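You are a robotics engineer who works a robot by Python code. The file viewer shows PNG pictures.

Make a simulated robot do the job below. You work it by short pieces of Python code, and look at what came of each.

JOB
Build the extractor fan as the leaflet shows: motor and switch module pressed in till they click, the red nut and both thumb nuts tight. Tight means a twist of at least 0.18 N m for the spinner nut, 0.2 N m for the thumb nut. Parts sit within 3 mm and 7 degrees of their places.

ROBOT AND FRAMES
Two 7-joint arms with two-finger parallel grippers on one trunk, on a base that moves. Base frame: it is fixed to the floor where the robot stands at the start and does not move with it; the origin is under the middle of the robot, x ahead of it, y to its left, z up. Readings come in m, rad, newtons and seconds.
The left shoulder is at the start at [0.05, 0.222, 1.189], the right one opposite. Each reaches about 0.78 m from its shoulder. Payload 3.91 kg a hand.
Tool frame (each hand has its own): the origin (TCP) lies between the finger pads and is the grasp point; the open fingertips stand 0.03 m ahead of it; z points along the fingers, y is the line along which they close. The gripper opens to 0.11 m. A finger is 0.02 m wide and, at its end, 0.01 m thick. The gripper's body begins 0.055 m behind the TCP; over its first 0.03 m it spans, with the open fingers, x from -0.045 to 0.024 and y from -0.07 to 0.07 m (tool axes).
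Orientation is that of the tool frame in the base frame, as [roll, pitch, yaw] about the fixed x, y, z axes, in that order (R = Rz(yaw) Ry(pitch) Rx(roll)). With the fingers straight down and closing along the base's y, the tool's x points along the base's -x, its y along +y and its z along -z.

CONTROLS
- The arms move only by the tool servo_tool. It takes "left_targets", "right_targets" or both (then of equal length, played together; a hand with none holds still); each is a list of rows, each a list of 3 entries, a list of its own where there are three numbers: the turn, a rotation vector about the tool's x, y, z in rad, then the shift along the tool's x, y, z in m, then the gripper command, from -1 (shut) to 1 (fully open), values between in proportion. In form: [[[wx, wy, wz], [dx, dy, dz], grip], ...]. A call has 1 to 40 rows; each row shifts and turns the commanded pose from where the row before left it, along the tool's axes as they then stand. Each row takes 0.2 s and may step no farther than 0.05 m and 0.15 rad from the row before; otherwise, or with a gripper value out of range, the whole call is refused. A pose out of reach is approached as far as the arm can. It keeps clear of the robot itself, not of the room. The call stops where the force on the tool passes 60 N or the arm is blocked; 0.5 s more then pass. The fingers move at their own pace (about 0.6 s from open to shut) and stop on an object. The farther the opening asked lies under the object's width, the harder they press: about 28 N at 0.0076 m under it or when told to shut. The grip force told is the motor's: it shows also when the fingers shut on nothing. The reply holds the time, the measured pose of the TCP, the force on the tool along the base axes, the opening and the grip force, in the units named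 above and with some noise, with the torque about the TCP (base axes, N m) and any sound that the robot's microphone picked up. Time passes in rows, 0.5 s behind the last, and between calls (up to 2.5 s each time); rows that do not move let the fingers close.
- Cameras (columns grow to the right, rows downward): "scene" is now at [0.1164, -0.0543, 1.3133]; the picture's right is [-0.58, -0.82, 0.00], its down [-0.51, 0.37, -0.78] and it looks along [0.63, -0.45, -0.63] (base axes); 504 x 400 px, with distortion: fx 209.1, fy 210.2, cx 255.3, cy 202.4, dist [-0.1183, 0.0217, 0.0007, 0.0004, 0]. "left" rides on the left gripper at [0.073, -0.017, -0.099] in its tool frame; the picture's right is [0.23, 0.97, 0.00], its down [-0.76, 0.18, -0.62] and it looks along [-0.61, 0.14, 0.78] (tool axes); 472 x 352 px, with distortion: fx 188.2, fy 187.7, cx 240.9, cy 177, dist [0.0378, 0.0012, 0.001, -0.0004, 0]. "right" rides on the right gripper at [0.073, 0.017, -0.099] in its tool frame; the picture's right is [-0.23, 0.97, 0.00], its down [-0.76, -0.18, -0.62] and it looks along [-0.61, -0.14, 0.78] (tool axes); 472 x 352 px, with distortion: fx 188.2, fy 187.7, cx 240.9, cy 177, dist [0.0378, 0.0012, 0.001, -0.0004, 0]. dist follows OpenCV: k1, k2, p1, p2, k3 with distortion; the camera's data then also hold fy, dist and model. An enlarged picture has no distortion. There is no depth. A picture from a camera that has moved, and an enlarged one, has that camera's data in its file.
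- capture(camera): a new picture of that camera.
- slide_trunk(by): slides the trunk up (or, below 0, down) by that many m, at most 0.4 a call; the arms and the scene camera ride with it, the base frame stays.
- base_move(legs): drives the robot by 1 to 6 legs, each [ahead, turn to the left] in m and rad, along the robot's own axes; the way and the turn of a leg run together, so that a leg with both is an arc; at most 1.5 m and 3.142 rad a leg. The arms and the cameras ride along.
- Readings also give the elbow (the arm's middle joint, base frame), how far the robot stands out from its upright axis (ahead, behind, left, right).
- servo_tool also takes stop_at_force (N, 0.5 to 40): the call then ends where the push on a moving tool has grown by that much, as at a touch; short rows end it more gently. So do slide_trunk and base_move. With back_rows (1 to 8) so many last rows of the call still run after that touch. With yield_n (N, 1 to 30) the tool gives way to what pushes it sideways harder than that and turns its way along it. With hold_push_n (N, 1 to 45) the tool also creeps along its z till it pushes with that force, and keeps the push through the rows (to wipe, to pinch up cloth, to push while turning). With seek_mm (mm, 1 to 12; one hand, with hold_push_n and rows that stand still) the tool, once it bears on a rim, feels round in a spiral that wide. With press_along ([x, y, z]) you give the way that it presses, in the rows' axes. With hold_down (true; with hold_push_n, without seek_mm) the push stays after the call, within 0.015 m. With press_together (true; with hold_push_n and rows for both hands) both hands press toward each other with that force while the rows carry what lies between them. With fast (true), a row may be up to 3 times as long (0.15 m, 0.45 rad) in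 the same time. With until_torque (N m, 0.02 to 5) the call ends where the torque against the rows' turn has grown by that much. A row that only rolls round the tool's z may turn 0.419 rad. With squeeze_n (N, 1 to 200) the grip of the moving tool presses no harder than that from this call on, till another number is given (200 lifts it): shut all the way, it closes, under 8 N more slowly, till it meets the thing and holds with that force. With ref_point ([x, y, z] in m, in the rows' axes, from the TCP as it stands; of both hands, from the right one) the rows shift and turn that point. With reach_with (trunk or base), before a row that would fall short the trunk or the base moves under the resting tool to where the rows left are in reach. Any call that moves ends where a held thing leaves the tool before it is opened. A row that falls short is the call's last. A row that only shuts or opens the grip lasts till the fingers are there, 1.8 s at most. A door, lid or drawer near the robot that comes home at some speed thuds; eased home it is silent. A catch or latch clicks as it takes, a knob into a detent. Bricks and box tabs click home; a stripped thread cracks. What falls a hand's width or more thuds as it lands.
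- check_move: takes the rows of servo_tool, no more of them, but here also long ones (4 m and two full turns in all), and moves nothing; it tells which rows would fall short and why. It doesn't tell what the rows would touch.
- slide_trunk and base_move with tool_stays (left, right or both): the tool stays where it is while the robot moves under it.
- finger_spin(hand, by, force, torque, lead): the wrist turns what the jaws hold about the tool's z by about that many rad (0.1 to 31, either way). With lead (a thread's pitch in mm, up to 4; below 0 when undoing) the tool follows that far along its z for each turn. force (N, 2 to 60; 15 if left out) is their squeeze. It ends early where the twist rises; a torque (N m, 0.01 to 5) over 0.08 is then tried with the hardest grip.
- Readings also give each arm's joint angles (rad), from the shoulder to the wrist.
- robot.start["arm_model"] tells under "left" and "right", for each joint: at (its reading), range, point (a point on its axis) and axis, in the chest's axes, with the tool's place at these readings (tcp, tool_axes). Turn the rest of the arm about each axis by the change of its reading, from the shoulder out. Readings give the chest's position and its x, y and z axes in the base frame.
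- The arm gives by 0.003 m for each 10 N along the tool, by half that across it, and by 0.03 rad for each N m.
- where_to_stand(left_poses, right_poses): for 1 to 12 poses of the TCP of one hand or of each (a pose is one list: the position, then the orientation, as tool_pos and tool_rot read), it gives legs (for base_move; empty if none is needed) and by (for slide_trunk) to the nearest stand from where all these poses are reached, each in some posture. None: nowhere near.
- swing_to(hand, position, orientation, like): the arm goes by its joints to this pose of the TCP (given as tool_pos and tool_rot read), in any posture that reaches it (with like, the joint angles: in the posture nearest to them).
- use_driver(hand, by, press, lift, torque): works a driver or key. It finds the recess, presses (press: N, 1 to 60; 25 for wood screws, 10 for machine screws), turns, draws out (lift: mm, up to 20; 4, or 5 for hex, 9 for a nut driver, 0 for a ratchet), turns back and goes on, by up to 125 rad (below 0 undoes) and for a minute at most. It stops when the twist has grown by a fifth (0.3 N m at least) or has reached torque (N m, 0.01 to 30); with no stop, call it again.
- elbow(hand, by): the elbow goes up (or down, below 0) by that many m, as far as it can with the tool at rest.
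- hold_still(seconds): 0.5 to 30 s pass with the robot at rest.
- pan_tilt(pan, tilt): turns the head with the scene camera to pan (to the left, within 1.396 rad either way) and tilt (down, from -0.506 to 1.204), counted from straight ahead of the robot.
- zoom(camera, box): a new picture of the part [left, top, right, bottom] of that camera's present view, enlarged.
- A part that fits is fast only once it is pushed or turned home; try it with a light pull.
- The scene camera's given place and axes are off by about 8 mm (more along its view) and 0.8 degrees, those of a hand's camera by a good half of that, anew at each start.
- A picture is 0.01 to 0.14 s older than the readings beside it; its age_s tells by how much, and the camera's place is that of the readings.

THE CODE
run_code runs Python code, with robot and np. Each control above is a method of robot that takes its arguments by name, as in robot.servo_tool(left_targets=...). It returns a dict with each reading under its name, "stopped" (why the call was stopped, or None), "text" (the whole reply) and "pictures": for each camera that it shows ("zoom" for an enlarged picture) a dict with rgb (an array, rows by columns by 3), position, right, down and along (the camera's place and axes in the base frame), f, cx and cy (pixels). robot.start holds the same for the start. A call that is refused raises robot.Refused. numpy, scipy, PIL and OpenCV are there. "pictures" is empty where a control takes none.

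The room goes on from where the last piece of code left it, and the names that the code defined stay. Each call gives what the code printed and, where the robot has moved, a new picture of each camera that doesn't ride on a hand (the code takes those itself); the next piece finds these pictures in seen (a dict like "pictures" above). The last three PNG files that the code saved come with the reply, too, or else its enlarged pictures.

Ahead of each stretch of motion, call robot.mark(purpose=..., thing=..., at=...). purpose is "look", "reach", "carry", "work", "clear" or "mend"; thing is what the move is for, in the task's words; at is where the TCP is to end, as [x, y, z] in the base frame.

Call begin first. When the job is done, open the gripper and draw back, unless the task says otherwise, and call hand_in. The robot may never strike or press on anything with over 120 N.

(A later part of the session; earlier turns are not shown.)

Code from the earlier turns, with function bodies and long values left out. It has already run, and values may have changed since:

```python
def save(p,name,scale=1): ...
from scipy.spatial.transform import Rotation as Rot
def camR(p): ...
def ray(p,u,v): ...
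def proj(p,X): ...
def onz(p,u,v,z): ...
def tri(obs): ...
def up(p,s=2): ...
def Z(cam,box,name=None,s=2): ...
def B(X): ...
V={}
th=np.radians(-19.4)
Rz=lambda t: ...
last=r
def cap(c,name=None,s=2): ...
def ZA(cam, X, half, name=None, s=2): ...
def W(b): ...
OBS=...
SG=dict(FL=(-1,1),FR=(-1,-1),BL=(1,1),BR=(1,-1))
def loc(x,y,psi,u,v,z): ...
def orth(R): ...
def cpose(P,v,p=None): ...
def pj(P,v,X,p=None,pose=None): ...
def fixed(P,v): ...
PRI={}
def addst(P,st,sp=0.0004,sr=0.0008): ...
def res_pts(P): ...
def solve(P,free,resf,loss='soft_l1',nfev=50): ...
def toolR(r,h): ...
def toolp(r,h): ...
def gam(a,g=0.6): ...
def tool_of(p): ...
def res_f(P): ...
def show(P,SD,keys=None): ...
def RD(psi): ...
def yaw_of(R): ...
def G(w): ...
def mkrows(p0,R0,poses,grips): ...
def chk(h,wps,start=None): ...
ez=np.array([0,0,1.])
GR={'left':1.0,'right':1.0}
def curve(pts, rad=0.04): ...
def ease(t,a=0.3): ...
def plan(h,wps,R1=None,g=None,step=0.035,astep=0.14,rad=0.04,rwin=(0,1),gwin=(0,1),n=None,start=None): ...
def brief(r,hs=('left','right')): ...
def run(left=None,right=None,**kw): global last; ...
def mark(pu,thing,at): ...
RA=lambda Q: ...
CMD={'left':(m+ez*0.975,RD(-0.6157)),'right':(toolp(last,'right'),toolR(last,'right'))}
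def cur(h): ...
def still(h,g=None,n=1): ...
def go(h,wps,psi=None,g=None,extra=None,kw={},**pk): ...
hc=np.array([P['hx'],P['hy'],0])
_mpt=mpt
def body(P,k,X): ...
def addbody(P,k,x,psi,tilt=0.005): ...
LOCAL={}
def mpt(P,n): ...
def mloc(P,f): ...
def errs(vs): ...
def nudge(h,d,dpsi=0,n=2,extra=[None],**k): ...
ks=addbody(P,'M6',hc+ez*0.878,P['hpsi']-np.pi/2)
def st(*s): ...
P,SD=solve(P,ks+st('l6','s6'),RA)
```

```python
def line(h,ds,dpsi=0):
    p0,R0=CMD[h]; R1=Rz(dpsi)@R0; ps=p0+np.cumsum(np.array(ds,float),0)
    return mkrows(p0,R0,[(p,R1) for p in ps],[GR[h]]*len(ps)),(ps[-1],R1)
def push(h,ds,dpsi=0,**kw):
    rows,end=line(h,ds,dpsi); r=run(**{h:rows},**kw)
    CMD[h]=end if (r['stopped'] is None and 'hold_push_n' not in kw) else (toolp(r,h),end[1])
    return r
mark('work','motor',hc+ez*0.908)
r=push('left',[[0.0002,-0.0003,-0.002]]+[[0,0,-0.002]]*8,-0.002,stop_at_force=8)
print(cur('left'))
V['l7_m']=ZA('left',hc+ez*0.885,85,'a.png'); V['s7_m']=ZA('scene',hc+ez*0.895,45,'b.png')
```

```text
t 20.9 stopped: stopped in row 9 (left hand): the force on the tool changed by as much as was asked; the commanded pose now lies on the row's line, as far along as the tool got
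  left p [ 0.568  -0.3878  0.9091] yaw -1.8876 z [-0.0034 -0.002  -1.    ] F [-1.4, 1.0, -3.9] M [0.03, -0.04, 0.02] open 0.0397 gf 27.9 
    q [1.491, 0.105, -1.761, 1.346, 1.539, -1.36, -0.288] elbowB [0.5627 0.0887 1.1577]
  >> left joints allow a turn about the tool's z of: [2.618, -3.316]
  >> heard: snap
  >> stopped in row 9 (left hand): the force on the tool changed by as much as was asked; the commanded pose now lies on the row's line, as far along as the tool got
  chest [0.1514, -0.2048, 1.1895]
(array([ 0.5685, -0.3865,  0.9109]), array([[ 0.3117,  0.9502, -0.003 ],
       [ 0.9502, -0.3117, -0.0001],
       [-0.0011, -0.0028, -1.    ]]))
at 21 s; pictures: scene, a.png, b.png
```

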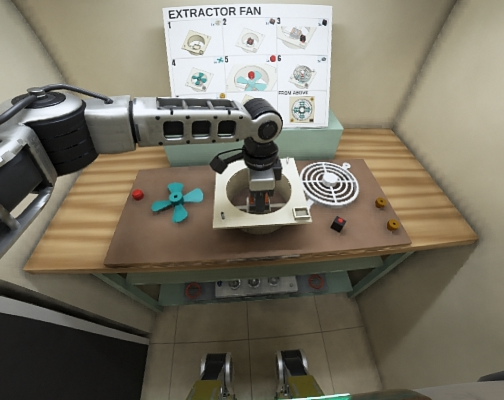

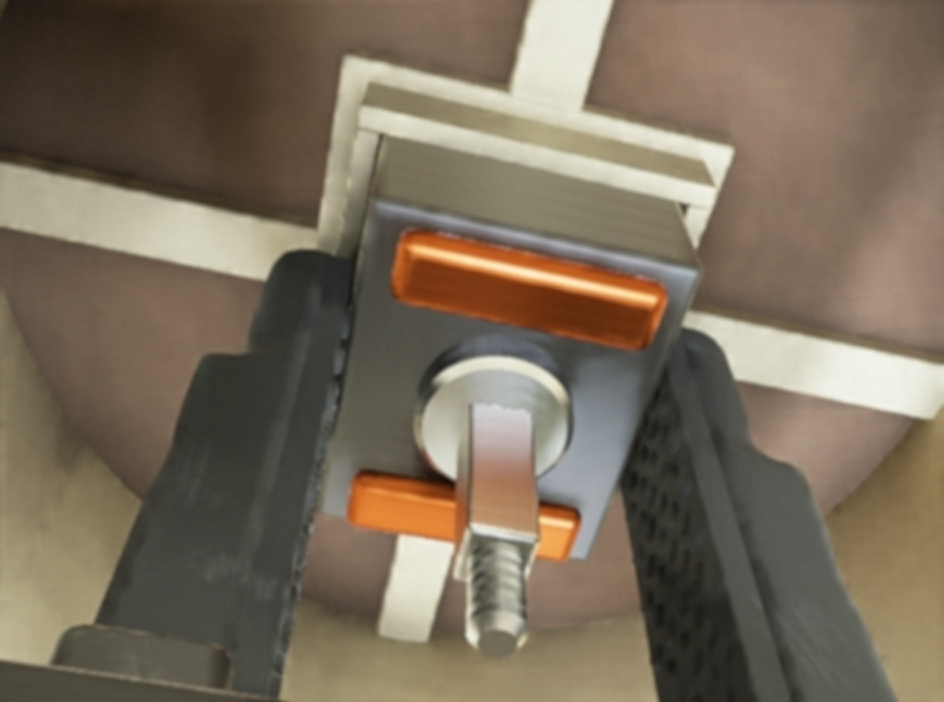

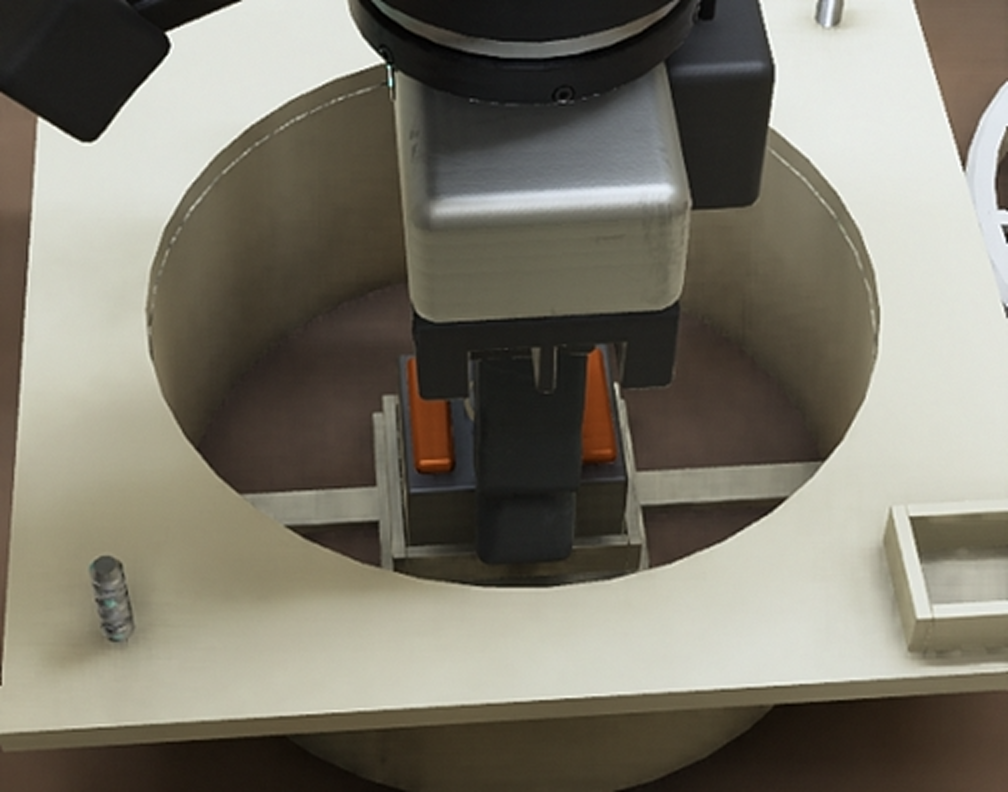

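```python
ks=addbody(P,'M7',hc+ez*0.866,P['hpsi']-np.pi/2); addst(P,'l7',0.0006,0.0012);addst(P,'s7')
OBS['l7_m']={'sFL':(361,105),'sBL':(717,188),'M7.mFR':(375,198),'M7.mFL':(701,270),'M7.mBL':(584,559),'M7.mBR':(320,513),'M7.tip':(497,640)}
OBS['s7_m']={'sBL':(382,396),'sFL':(392,559),'sFR':(641,545),'tFL':(104,566),'kBL':(891,508),'kFL':(917,621),'M7.mFR':(408,493),'M7.mBR':(627,481),'M7.mFL':(399,356)}
P,SD=solve(P,ks+st('l7','s7'),RA); show(P,SD,ks)
r=push('left',[[0,0,-0.002]]*3+[[0,0,0]]*2)
r=push('left',[[0,0,0.003]]*2+[[0,0,0.0012]]+[[0,0,0]]*3)
V['s8_m']=ZA('scene',hc+ez*0.895,45,'b.png')
```

```text
M7x 0.5673±0.0002; M7y -0.3860±0.0002; M7z 0.8649±0.0003; M7psi -1.8906±0.0029; M7a -0.0001±0.0031; M7b 0.0004±0.0027
t 21.9 stopped: None
  left p [ 0.568  -0.3878  0.9091] yaw -1.8876 z [-0.0034 -0.002  -1.    ] F [-0.3, 3.7, 7.6] M [0.06, 0.05, -0.06] open 0.0397 gf 28.2 
    q [1.487, 0.103, -1.759, 1.339, 1.539, -1.361, -0.291] elbowB [0.5602 0.0828 1.1577]
  >> left_mean force: [-0.46, 4.62, 7.77]
  >> right_mean force: [0.04, -0.18, -0.29]
  >> left joints allow a turn about the tool's z of: [2.618, -3.316]
  chest [0.1517, -0.2054, 1.1877]
t 23.2 stopped: None
  left p [ 0.5678 -0.387   0.9093] yaw -1.8866 z [-0.004  -0.0008 -1.    ] F [0.0, -0.9, -6.0] M [-0.02, -0.04, 0.0] open 0.0397 gf 28.0 
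    q [1.489, 0.105, -1.756, 1.344, 1.538, -1.361, -0.286] elbowB [0.5602 0.0828 1.1577]
  >> left_mean force: [-0.01, -0.1, -7.19]
  >> right_mean force: [-0.03, -0.11, -0.01]
  >> left joints allow a turn about the tool's z of: [2.618, -3.316]
  chest [0.1514, -0.2058, 1.188]
at 23 s; pictures: scene, b.png
```

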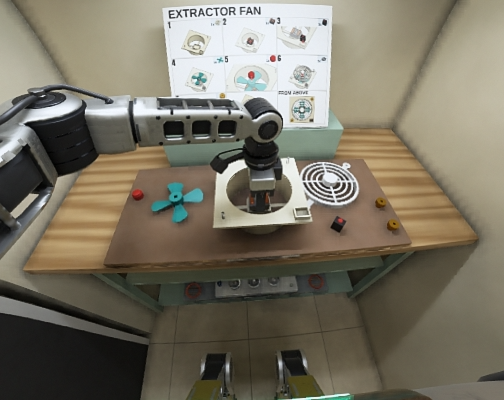

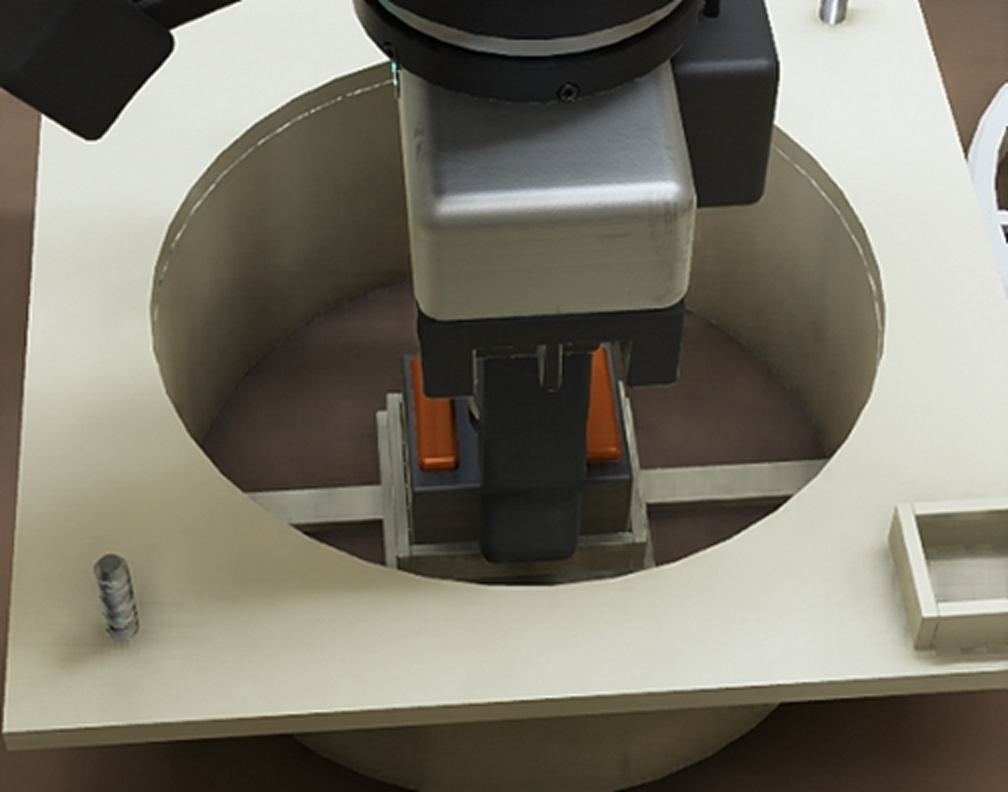

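```python
def wloc(P,f):
    if f=='btn': return [0,0,P['wbtn']]
    a,b=SG[f[1:]]; return [a*P['wl'],b*P['ww'],P['wh'] if f[0]=='m' else 0]
LOCAL['W']=wloc
P.update(wl=0.012,ww=0.009,wh=0.03,wbtn=0.033)
ks=addbody(P,'W0',[P['btn_x'],P['btn_y'],P['matz']],th-2.1,tilt=0.001)
OBS['s2_r'].update({'W0.mFL':(343,566),'W0.mBL':(423,608),'W0.mBR':(398,648),'W0.mFR':(317,605),'W0.bFR':(288,659),'W0.bBR':(366,702),'W0.btn':(372,601)})
OBS['l2_r'].update({'W0.mBR':(573,133),'W0.mBL':(540,169),'W0.mFL':(599,233),'W0.mFR':(627,198),'W0.bBR':(600,129),'W0.bFR':(652,191),'W0.btn':(580,185)})
OBS['r2_f2']={'W0.mBR':(384,50),'W0.mFR':(455,91),'W0.mBL':(339,109),'W0.bBR':(351,10),'W0.bBL':(307,68),'W0.btn':(400,105),'e1':(593,223)}
def iloc(P,f):
    if f=='c': return [0,0,0]
    a,b=SG[f[1:]]; return [a*P['iq'],b*P['iq'],0]
LOCAL['I']=iloc; P['iq']=0.0044
ki=addbody(P,'I0',mpt(P,'imp'),th+0.25,tilt=0.001)
OBS['l3_i'].update({'I0.qFR':(430,476),'I0.qFL':(479,464),'I0.qBL':(496,496),'I0.qBR':(448,508)})
OBS['l2_f2']={'I0.qFR':(1217-708,20),'I0.qFL':(1251-708,16),'I0.qBL':(1243-708,45),'I0.qBR':(1209-708,50)}
OBS['s2_l'].update({'I0.qFR':(642,236),'I0.qFL':(613,243),'I0.qBL':(609,221),'I0.qBR':(638,214)})
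P,SD=solve(P,ks+ki+['wl','ww','wh','wbtn','iq'],RA); show(P,SD); errs(['r2_f2','l3_i','l2_f2'])
q=fixed(P,'l3_i'); 
for u,v in [(365,480),(565,487),(463,413),(470,553)]: print(np.linalg.norm(onz(q,u,v,P['I0z'])-mpt(P,'I0.c')))
print('blade root high', tri([(q,480,341),(fixed(P,'s2_l'),622,311)]),tri([(q,388,376),(fixed(P,'s2_l'),672,291)]))
print('blade tip', tri([(q,304,110),(fixed(P,'s2_l'),670,442)]),tri([(q,852,324),(fixed(P,'s2_l'),406,322)]))
save(V['s2_l'],'a.png')
```

```text
W0x 0.4379±0.0001; W0y -0.5349±0.0001; W0z 0.8615±0.0004; W0psi -2.6143±0.0071; W0a -0.0001±0.0010; W0b 0.0003±0.0010; I0x 0.6633±0.0002; I0y -0.1963±0.0001; I0z 0.8841±0.0002; I0psi -0.0466±0.0155; I0a -0.0000±0.0010; I0b 0.0000±0.0010; wl 0.0119±0.0001; ww 0.0088±0.0001; wh 0.0283±0.0004; wbtn 0.0312±0.0005; iq 0.0043±0.0001
r2_f2 {'W0.mBR': [-0.1, -0.5], 'W0.mFR': [-0.1, -0.9], 'W0.mBL': [-0.6, -0.7], 'W0.bBR': [-0.6, 0.4], 'W0.bBL': [0.9, -0.9], 'W0.btn': [0.1, -1.4], 'e1': [0.0, -0.9]}
l3_i {'imp': [0.1, 0.3], 'I0.qFR': [-0.0, -0.4], 'I0.qFL': [-1.3, -0.3], 'I0.qBL': [0.3, 1.2], 'I0.qBR': [1.3, 0.7]}
l2_f2 {'I0.qFR': [-0.4, -1.1], 'I0.qFL': [-0.1, 0.6], 'I0.qBL': [0.1, 1.6], 'I0.qBR': [0.2, -1.2]}
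0.016545044210316245
0.01715323994529247
0.01725581339339799
0.016872419885870203
blade root high (array([ 0.6487, -0.1877,  0.8659]), array([0.0002, 0.0002])) (array([ 0.6463, -0.2035,  0.8707]), array([0.0001, 0.0001]))
blade tip (array([ 0.5949, -0.193 ,  0.8665]), array([0.0003, 0.0003])) (array([ 0.6678, -0.1275,  0.8672]), array([0.0001, 0.0001]))
at 23 s; pictures: a.png
```

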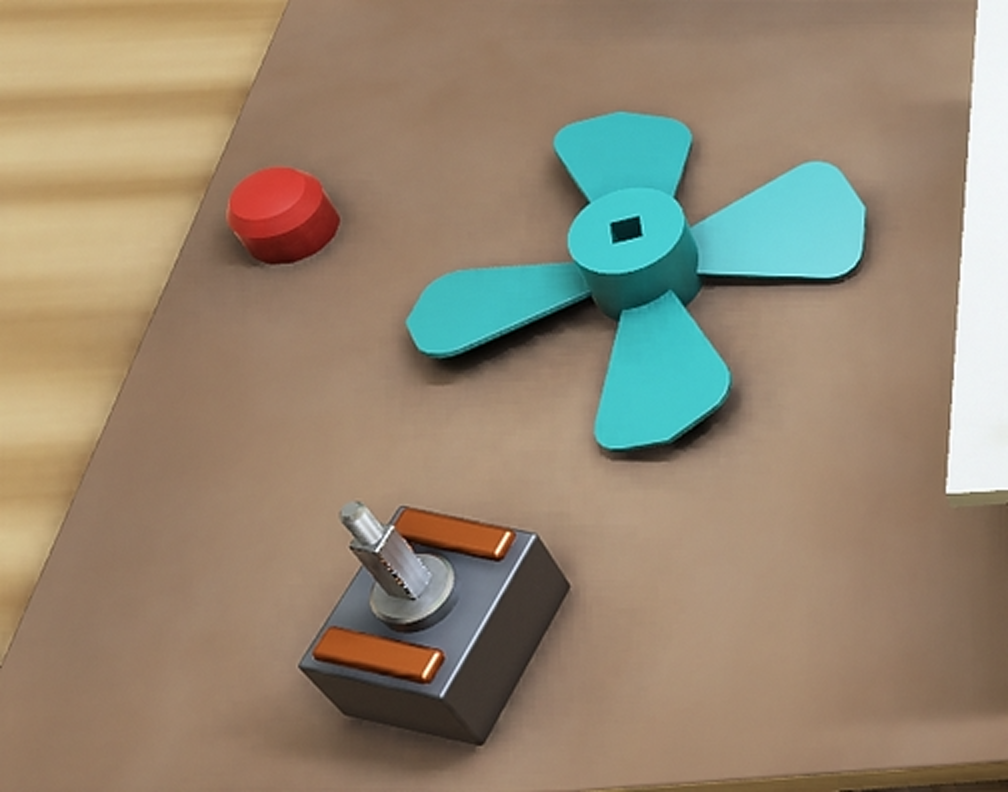

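```python
imp=np.array([P['I0x'],P['I0y'],0]); sw=np.array([P['W0x'],P['W0y'],0])
mark('clear','motor',imp+ez*0.985)
r0,end=line('left',[[0,0,-0.002]]); CMD['left']=end
GR['left']=G(0.056)
rows=r0+still('left')+plan('left',[hc+ez*1.02,imp+ez*1.02,imp+ez*0.975],RD(-1.0),start=CMD['left'],rad=[0.05,0.04],rwin=(0.25,0.95))
run(left=rows); CMD['left']=(imp+ez*0.975,RD(-1.0))
mark('reach','switch module',sw+ez*0.9065)
go('right',[sw+ez*1.05,sw+ez*0.96],P['W0psi']+np.pi/2,G(0.048),rad=0.08,extra=[None])
print(cur('right'))
cap('right','r.png'); V['r9_w']=ZA('right',sw+ez*0.88,45,'a.png')
```

```text
t 26.9 stopped: None
  left p [ 0.6649 -0.1954  0.9749] yaw -0.9976 z [-0.0038  0.0011 -1.    ] F [-0.1, 0.4, -0.5] M [0.02, -0.01, 0.0] open 0.0559 gf 0.1 
    q [1.627, 0.705, -1.724, 1.628, 1.611, -1.454, 0.269] elbowB [0.5032 0.253  1.197 ]
  >> left joints allow a turn about the tool's z of: [3.142, -2.618]
  chest [0.151, -0.2056, 1.1876]
rows 15
t 30.1 stopped: None
  right p [ 0.438  -0.536   0.9603] yaw -1.0466 z [-0.0031 -0.0018 -1.    ] F [0.0, 0.2, 1.2] M [0.01, 0.0, 0.02] open 0.0478 gf 0.1 
    q [-0.92, 2.454, 0.606, 2.061, 1.836, -0.925, 1.735] elbowB [ 0.4531 -0.5498  1.3203]
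  >> right joints allow a turn about the tool's z of: [1.222, -4.712]
  chest [0.1517, -0.2062, 1.1899]
(array([ 0.4382, -0.5365,  0.9596]), array([[-0.5005,  0.8657, -0.0053],
       [ 0.8657,  0.5005, -0.0029],
       [ 0.0001, -0.006 , -1.    ]]))
at 30 s; pictures: scene, r.png, a.png
```

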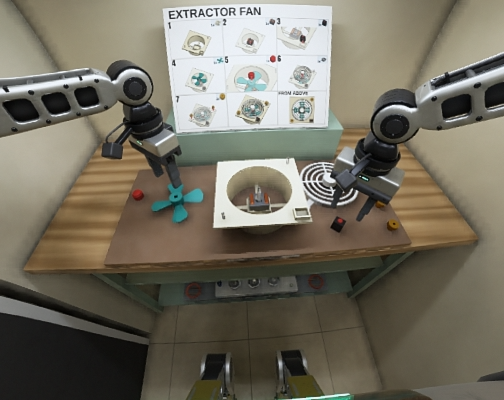

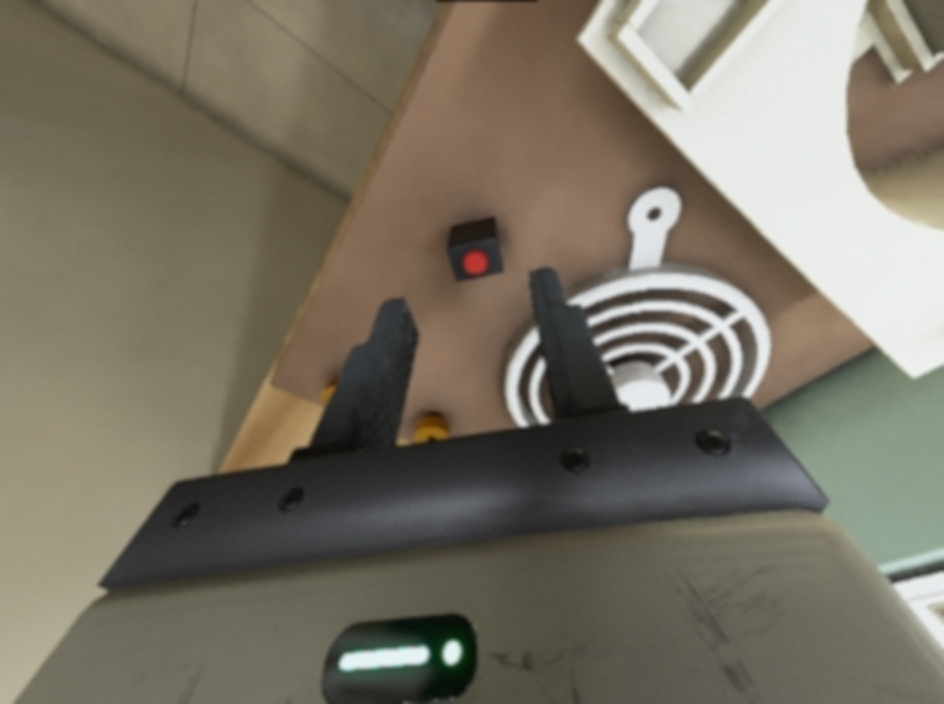

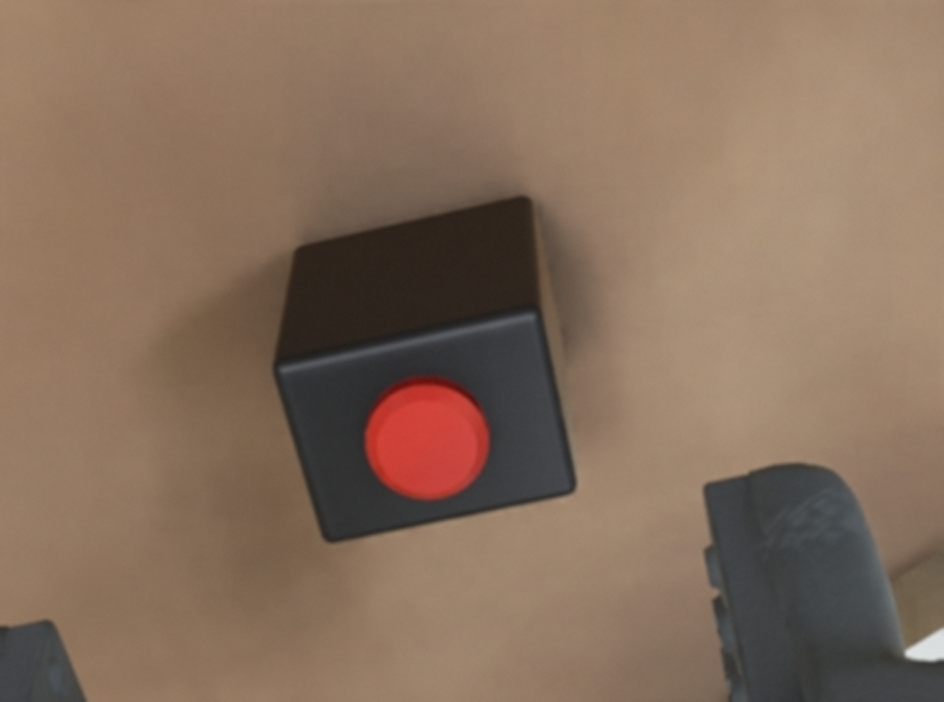

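```python
V['r9_h']=Z('right',[270,0,472,200],'a.png'); V['s9_h']=Z('scene',[205,150,320,241],'b.png'); V['l9_i']=ZA('left',imp+ez*0.88,80,'c.png')
V['r9_g']=Z('right',[240,85,400,215])
OBS['r9_w']={'W0.mBR':(275,366),'W0.mFR':(537,309),'W0.mFL':(576,491),'W0.mBL':(326,543),'W0.bBR':(296,247),'W0.bFR':(530,195),'W0.btn':(427,444)}
errs(['r9_w'])
```

```text
r9_w {'W0.mBR': [-11.1, -3.8], 'W0.mFR': [-14.5, -4.5], 'W0.mFL': [-14.9, -8.8], 'W0.mBL': [-9.5, -9.6], 'W0.bBR': [-9.3, 1.6], 'W0.bFR': [-13.4, 0.4], 'W0.btn': [-12.2, -6.9]}
at 30 s; pictures: a.png, b.png, c.png
```

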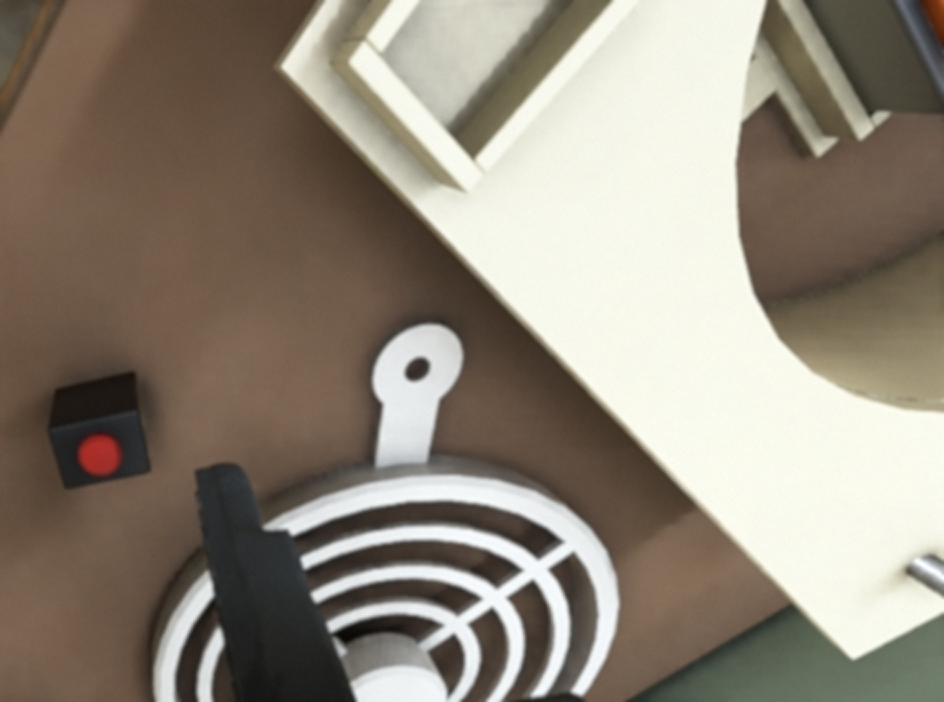

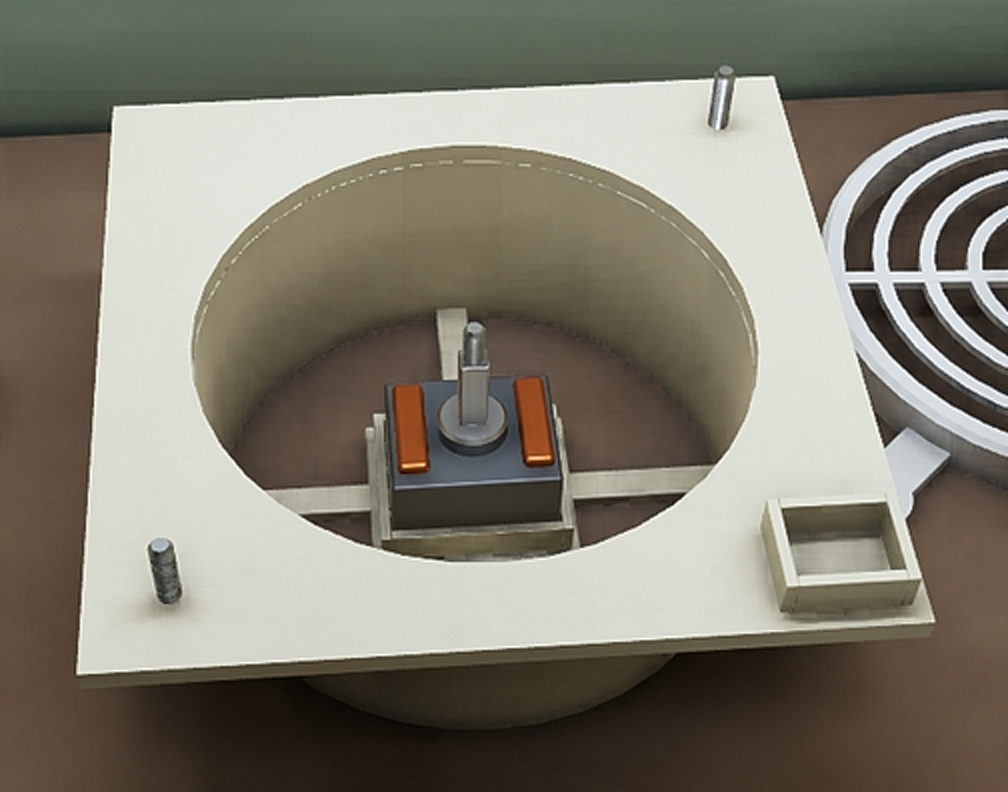

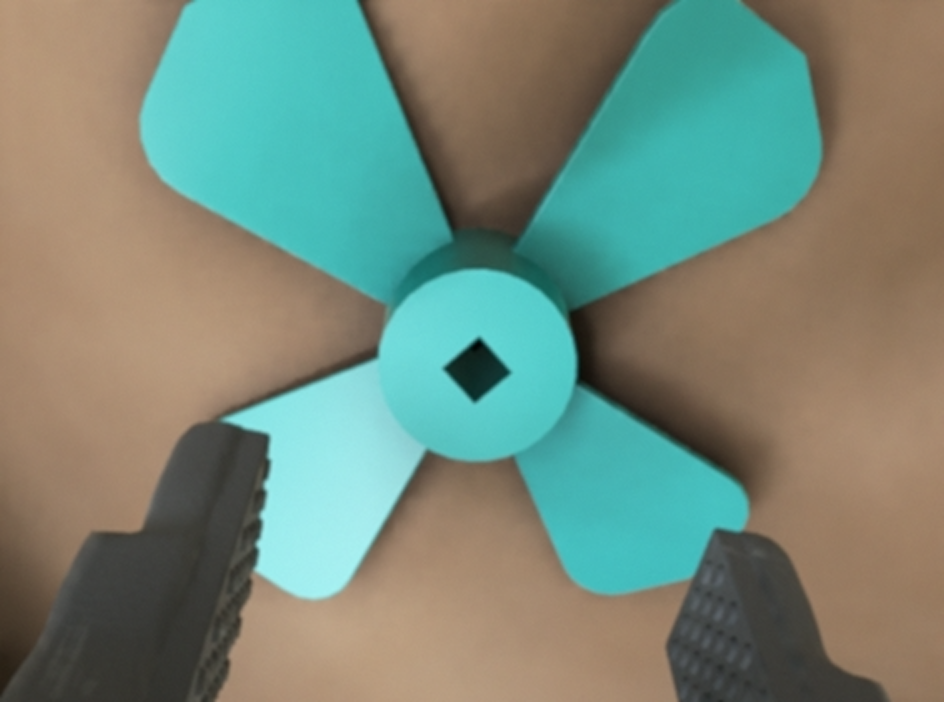

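```python
def hloc(P,f):
    if f=='c': return [0,0,0]
    if f=='k': return [P['ku'],P['kv'],P['kz']-P['hz']]
    if f=='tip': return [P['tipu'],P['tipv'],P['tiph']]
    a,b=SG[f[1:]]
    if f[0]=='h': return [a*P['ha'],b*P['ha'],0]
    if f[0]=='s': return [a*P['su'],b*P['sv'],P['sz']-P['hz']]
    if f[0]=='k': return [P['ku']+a*P['kau'],P['kv']+b*P['kav'],P['kz']-P['hz']]
    if f[0]=='t': return [a*P['sd'],b*P['sd'],P['tz']-P['hz']]
    if f[0]=='m': return [P['tipu']+a*P['mw'],P['tipv']+b*P['ml'],P['tiph']-P['tipz']+P['mz']]
LOCAL['H']=hloc; P.update(tipu=0,tipv=0,tiph=0.002); PRI.update(tipu=(0,0.0003),tipv=(0,0.0003),tiph=(0.002,0.001))
HB=[]
def addH(P,k,src=None):
    x=[P['hx'],P['hy'],P['hz']] if src is None else mpt(P,src+'.c'); HB.append(k)
    return addbody(P,k,x,P['hpsi' if src is None else src+'psi'],tilt=0.0005)
RA=lambda Q:np.concatenate([res_pts(Q),res_f(Q),[(Q[k+'z']-Q['hz'])/0.00005 for k in HB]])
kh=addH(P,'H9')
for s in ('r9','l9'): addst(P,s,0.0006,0.0012)
addst(P,'s9')
OBS['r9_h']={'H9.hFR':(281,67),'H9.hBR':(853,660),'H9.kFR':(347,62),'H9.kBR':(469,193),'H9.sBR':(862,141),'e1':(417,369),'W0.btn':(100,456)}
OBS['s9_h']={'H9.hFL':(77,674),'H9.hFR':(936,622),'H9.hBL':(113,106),'H9.hBR':(774,75),'H9.sBL':(374,414),'H9.sFL':(381,539),'H9.sFR':(574,528),'H9.kBL':(767,499),'H9.kBR':(896,494),'H9.kFL':(786,585),'H9.kFR':(921,578),'H9.tFL':(160,545),'H9.tBR':(726,70),'H9.tip':(474,328),'H9.mFL':(391,488),'H9.mFR':(561,479),'H9.mBL':(385,385),'H9.mBR':(547,376)}
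OBS['l9_i']={'I0.qFR':(443,369),'I0.qFL':(479,336),'I0.qBL':(511,372),'I0.qBR':(475,403),'imp':(477,370)}
import time; t0=time.time()
P,SD=solve(P,list(P),RA,nfev=12); print(time.time()-t0); show(P,SD,kh+['W0x','W0y','W0z','W0psi','I0x','I0y','I0z','I0psi','matz','tiph','wl','ww','wh']+[f'C{c}{i}' for c in 'slr' for i in range(6)]+st('r9','l9','s9')); errs(['r9_h','r9_w','s9_h','l9_i'])
```

```text
6.983494281768799
H9x 0.5679±0.0004; H9y -0.3874±0.0003; H9z 0.9319±0.0009; H9psi -0.3194±0.0012; H9a 0.0000±0.0005; H9b 0.0001±0.0005; W0x 0.4385±0.0003; W0y -0.5350±0.0002; W0z 0.8610±0.0009; W0psi -2.6185±0.0034; I0x 0.6636±0.0004; I0y -0.1964±0.0003; I0z 0.8841±0.0009; I0psi -0.0434±0.0118; matz 0.8601±0.0009; tiph 0.0015±0.0004; wl 0.0120±0.0000; ww 0.0090±0.0001; wh 0.0289±0.0003; Cs0 -0.0003±0.0004; Cs1 0.0037±0.0006; Cs2 0.0116±0.0007; Cs3 0.0130±0.0008; Cs4 -0.0019±0.0008; Cs5 -0.0060±0.0007; Cl0 -0.0015±0.0003; Cl1 -0.0024±0.0005; Cl2 0.0028±0.0007; Cl3 0.0041±0.0009; Cl4 0.0016±0.0008; Cl5 0.0023±0.0008; Cr0 0.0037±0.0004; Cr1 -0.0030±0.0006; Cr2 -0.0038±0.0008; Cr3 -0.0041±0.0011; Cr4 0.0056±0.0009; Cr5 -0.0035±0.0009; Nr9_0 -0.0004±0.0004; Nr9_1 -0.0006±0.0004; Nr9_2 0.0005±0.0004; Nr9_3 -0.0008±0.0011; Nr9_4 -0.0002±0.0010; Nr9_5 0.0002±0.0010; Nl9_0 0.0000±0.0003; Nl9_1 0.0003±0.0004; Nl9_2 -0.0000±0.0006; Nl9_3 -0.0002±0.0011; Nl9_4 0.0000±0.0011; Nl9_5 0.0000±0.0012; Ns9_0 0.0001±0.0003; Ns9_1 0.0001±0.0003; Ns9_2 0.0000±0.0003; Ns9_3 -0.0002±0.0006; Ns9_4 0.0000±0.0006; Ns9_5 0.0001±0.0007
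r9_h {'H9.hFR': [-0.3, 0.2], 'H9.hBR': [0.6, 0.6], 'H9.kFR': [1.6, -0.0], 'H9.kBR': [-1.3, -0.7], 'H9.sBR': [-0.3, 0.3], 'e1': [0.5, 0.4], 'W0.btn': [0.2, -0.4]}
r9_w {'W0.mBR': [-0.7, -0.0], 'W0.mFR': [0.2, -0.3], 'W0.mFL': [-0.9, -0.2], 'W0.mBL': [0.9, -1.5], 'W0.bBR': [0.3, 1.6], 'W0.bFR': [-0.6, 0.9], 'W0.btn': [0.3, -0.4]}
s9_h {'H9.hFL': [-0.4, 0.2], 'H9.hFR': [-0.3, 0.0], 'H9.hBL': [-0.1, 0.0], 'H9.hBR': [-0.5, 0.8], 'H9.sBL': [-0.6, -0.8], 'H9.sFL': [0.7, -0.0], 'H9.sFR': [-0.3, -0.1], 'H9.kBL': [-0.3, 0.6], 'H9.kBR': [-0.2, -1.7], 'H9.kFL': [1.3, 1.3], 'H9.kFR': [0.3, 0.3], 'H9.tFL': [0.1, -0.7], 'H9.tBR': [-0.2, 0.6], 'H9.tip': [-0.2, 1.0], 'H9.mFL': [1.5, 0.5], 'H9.mFR': [0.5, 0.0], 'H9.mBL': [-0.0, -1.3], 'H9.mBR': [-0.9, -0.9]}
l9_i {'I0.qFR': [-0.8, -0.6], 'I0.qFL': [0.2, 0.1], 'I0.qBL': [0.8, 0.3], 'I0.qBR': [-0.0, 0.3], 'imp': [-0.1, 0.0]}
at 30 s; pictures: none, as the robot has not moved
```

```python
def true_tool(P,v):
    p=V[v]; s=v.split('_')[0]; R=orth(camR(p)); e=np.array([P.get(f'N{s}_{i}',0) for i in range(6)])
    q=dict(cam=p['cam'],position=np.array(p['position'])+R@e[:3]); q['right'],q['down'],q['along']=(R@Rot.from_rotvec(e[3:]).as_matrix()).T
    return tool_of(q)
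print(true_tool(P,'r9_w')[0]-CMD['right'][0], true_tool(P,'l9_i')[0]-CMD['left'][0])
sw=np.array([P['W0x'],P['W0y']+0.0005,0])
go('right',[sw+ez*0.9055],P['W0psi']+np.pi/2,step=0.02,extra=[-1.0])
V['r10_w']=ZA('right',sw+ez*0.88,60,'c.png')
assert 0.021<last['right_opening']<0.026
kc=mpt(P,'H9.k')*[1,1,0]
mark('carry','switch module',kc+ez*0.978)
go('right',[sw+ez*1.02,kc+ez*1.02,kc+ez*0.996],P['H9psi'],rad=[0.035,0.024],rwin=(0.15,0.9),step=0.03,extra=[None])
V['r11_w']=ZA('right',kc+ez*0.955,65,'a.png'); V['s11_w']=ZA('scene',kc+ez*0.955,42,'b.png')
```

```text
[-0.0001 -0.0017 -0.0011] [0.0002 0.0004 0.0001]
rows 5
t 31.8 stopped: None
  right p [ 0.4386 -0.5349  0.9063] yaw -1.0466 z [-0.0031 -0.0018 -1.    ] F [0.5, -1.2, 0.3] M [0.0, -0.01, -0.01] open 0.0238 gf 28.3 
    q [-1.058, 2.513, 0.562, 2.018, 1.719, -0.801, 1.808] elbowB [ 0.4811 -0.5358  1.2943]
  >> right joints allow a turn about the tool's z of: [1.222, -4.712]
  chest [0.1517, -0.2062, 1.1899]
rows 12
t 34.5 stopped: None
  right p [ 0.4649 -0.4402  0.9949] yaw -0.3196 z [ 0.0004 -0.0018 -1.    ] F [0.1, -0.5, 0.0] M [-0.02, -0.01, -0.03] open 0.0238 gf 27.8 
    q [-1.161, 2.56, 1.094, 2.033, 1.782, -1.215, 1.302] elbowB [ 0.4978 -0.5161  1.2842]
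  >> right joints allow a turn about the tool's z of: [1.571, -4.189]
  chest [0.1517, -0.2062, 1.1894]
at 35 s; pictures: scene, c.png, a.png, b.png
```

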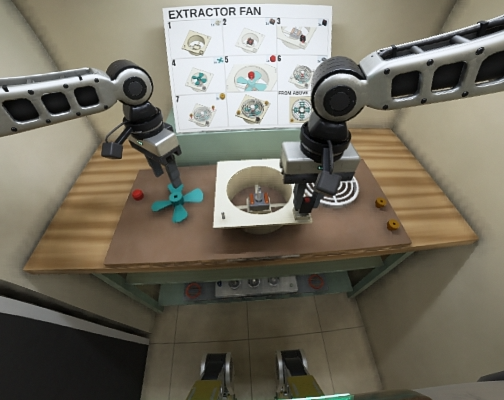

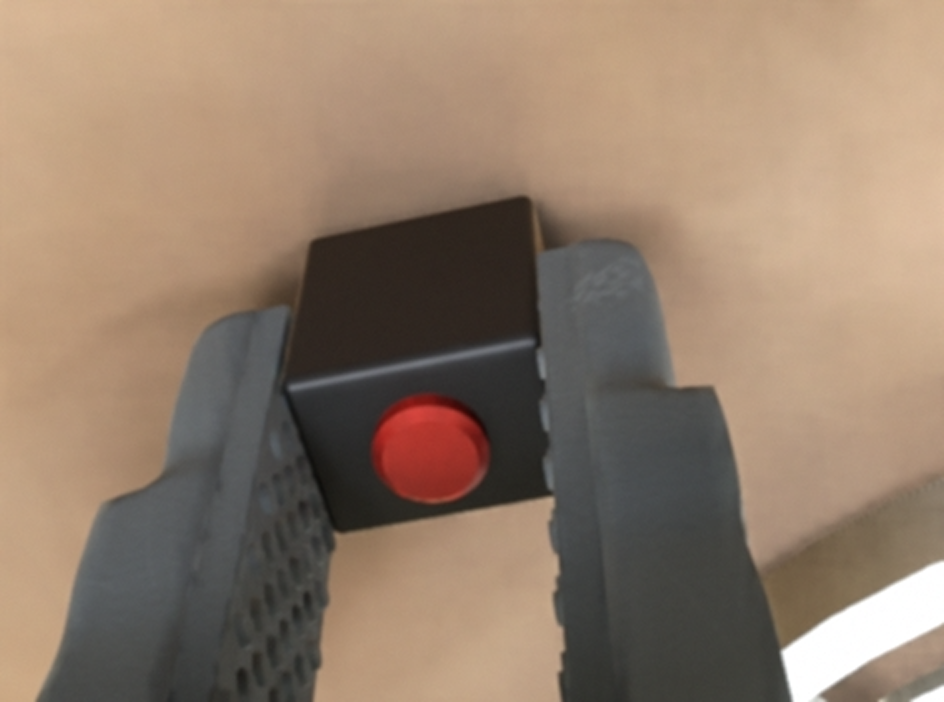

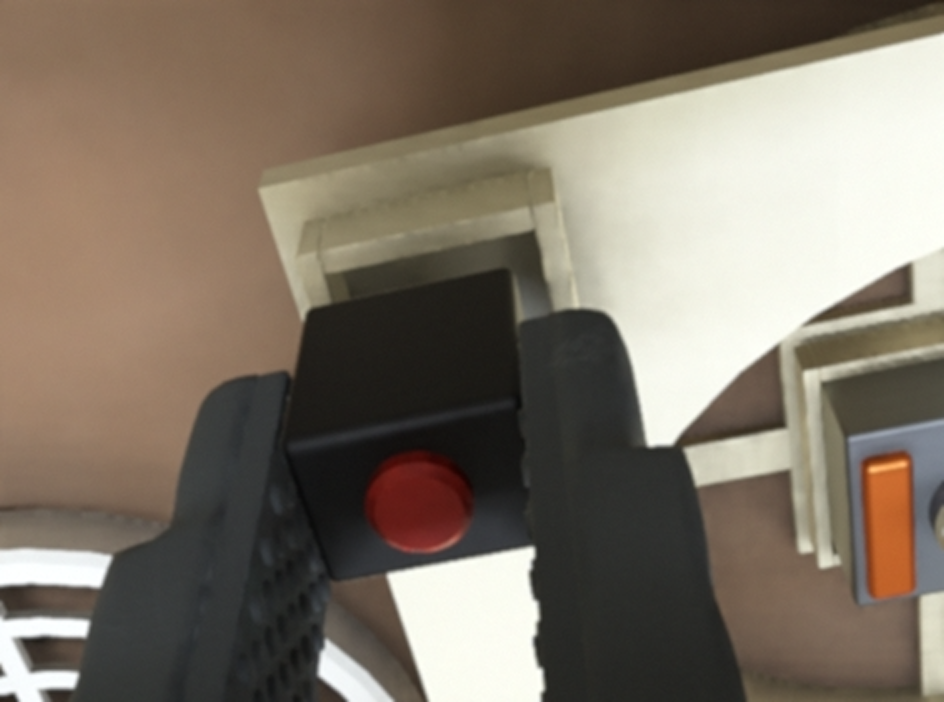

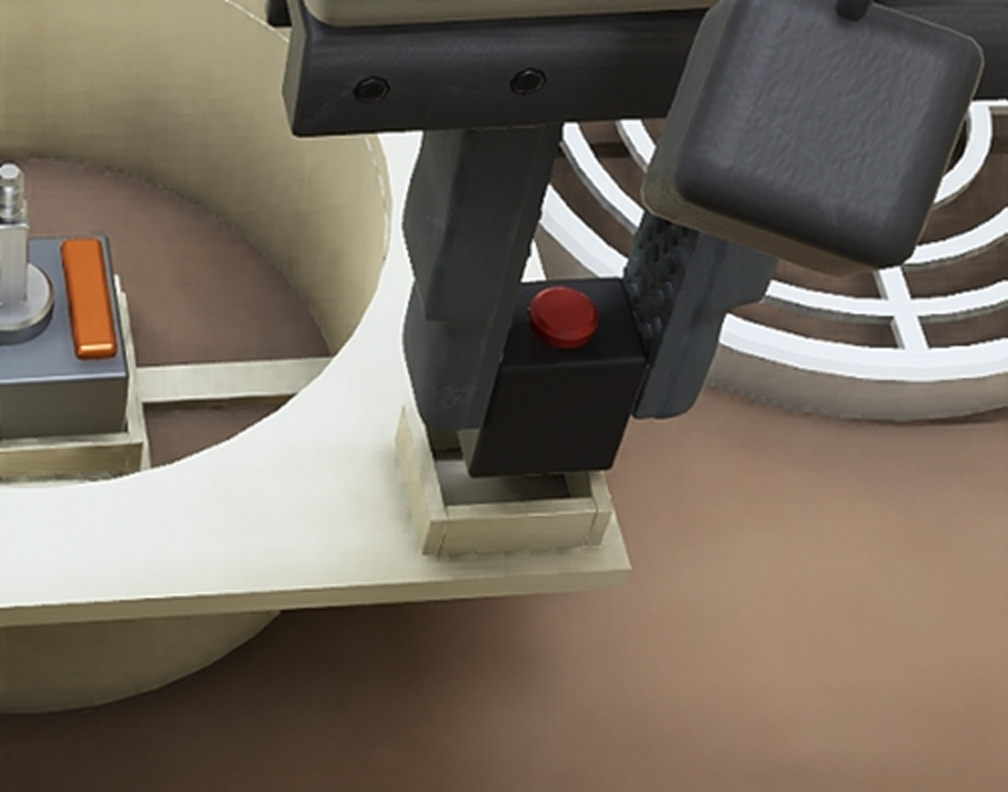

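```python
ks=addbody(P,'W11',kc+ez*0.949,P['H9psi']-np.pi/2); addst(P,'r11',0.0006,0.0012);addst(P,'s11')
OBS['r11_w']={'W11.mBR':(287,446),'W11.mFR':(520,398),'W11.mBL':(333,582),'W11.bBR':(308,311),'W11.bFR':(510,267),'W11.btn':(418,507),'H9.kFR':(297,256),'H9.kFL':(555,201),'H9.hFR':(259,187),'H9.sFR':(804,372),'H9.sBR':(819,568),'H9.mFR':(846,435),'H9.mBR':(858,604)}
OBS['s11_w']={'W11.bFR':(469,477),'W11.bBR':(611,470),'W11.mBR':(646,359),'W11.mFR':(501,366),'W11.mBL':(622,278),'W11.btn':(565,313),'H9.kFL':(429,521),'H9.kFR':(612,511),'H9.hFR':(631,568),'H9.sFR':(143,441),'H9.mFR':(126,373),'H9.mBR':(108,236),'H9.tip':(9,171)}
P,SD=solve(P,ks+st('r11','s11'),RA); show(P,SD,list(SD)); errs(['r11_w','s11_w'])
d=mpt(P,'H9.k')-body(P,'W11',[0,0,0]); print('need',d,P['H9psi']-np.pi/2-P['W11psi'])
rows,_=line('right',[[d[0],d[1],-0.004]]+[[0,0,-0.004]]*5); print(robot.check_move(right_targets=rows)['text'])
```

```text
W11x 0.4639±0.0002; W11y -0.4400±0.0002; W11z 0.9501±0.0005; W11psi -1.8954±0.0051; W11a -0.0008±0.0034; W11b 0.0067±0.0040; Nr11_0 -0.0013±0.0002; Nr11_1 -0.0000±0.0002; Nr11_2 0.0004±0.0003; Nr11_3 -0.0005±0.0010; Nr11_4 -0.0002±0.0009; Nr11_5 0.0003±0.0010; Ns11_0 0.0001±0.0003; Ns11_1 0.0000±0.0003; Ns11_2 -0.0001±0.0004; Ns11_3 -0.0006±0.0006; Ns11_4 -0.0001±0.0006; Ns11_5 -0.0011±0.0009
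r11_w {'W11.mBR': [-2.6, -2.3], 'W11.mFR': [-1.6, 0.2], 'W11.mBL': [0.6, -2.1], 'W11.bBR': [0.7, -1.3], 'W11.bFR': [-0.2, 0.9], 'W11.btn': [2.7, 2.9], 'H9.kFR': [0.3, 0.7], 'H9.kFL': [-0.1, -0.3], 'H9.hFR': [-0.2, 0.8], 'H9.sFR': [-0.8, -0.9], 'H9.sBR': [0.4, 0.2], 'H9.mFR': [1.2, 1.5], 'H9.mBR': [-0.6, -0.1]}
s11_w {'W11.bFR': [1.8, -1.4], 'W11.bBR': [-0.6, -2.1], 'W11.mBR': [1.4, 1.8], 'W11.mFR': [-1.1, 2.6], 'W11.mBL': [-1.2, -1.1], 'W11.btn': [-0.3, -2.4], 'H9.kFL': [2.2, -0.5], 'H9.kFR': [0.1, -1.0], 'H9.hFR': [0.5, 1.1], 'H9.sFR': [-0.2, 0.6], 'H9.mFR': [0.5, 2.6], 'H9.mBR': [-2.1, -0.7], 'H9.tip': [-0.7, 1.9]}
need [ 0.001   0.0025 -0.0075] 0.005172372988589746
right hand would fall short: row 1, 4 (row 1: joint 1, 2 at its end (1 is at the shoulder); short by 0.004 m and 0.0 rad; another posture of the arm reaches the last pose; with reach_with the robot looks for a place from which the rows are in reach)
at 35 s; pictures: scene
```

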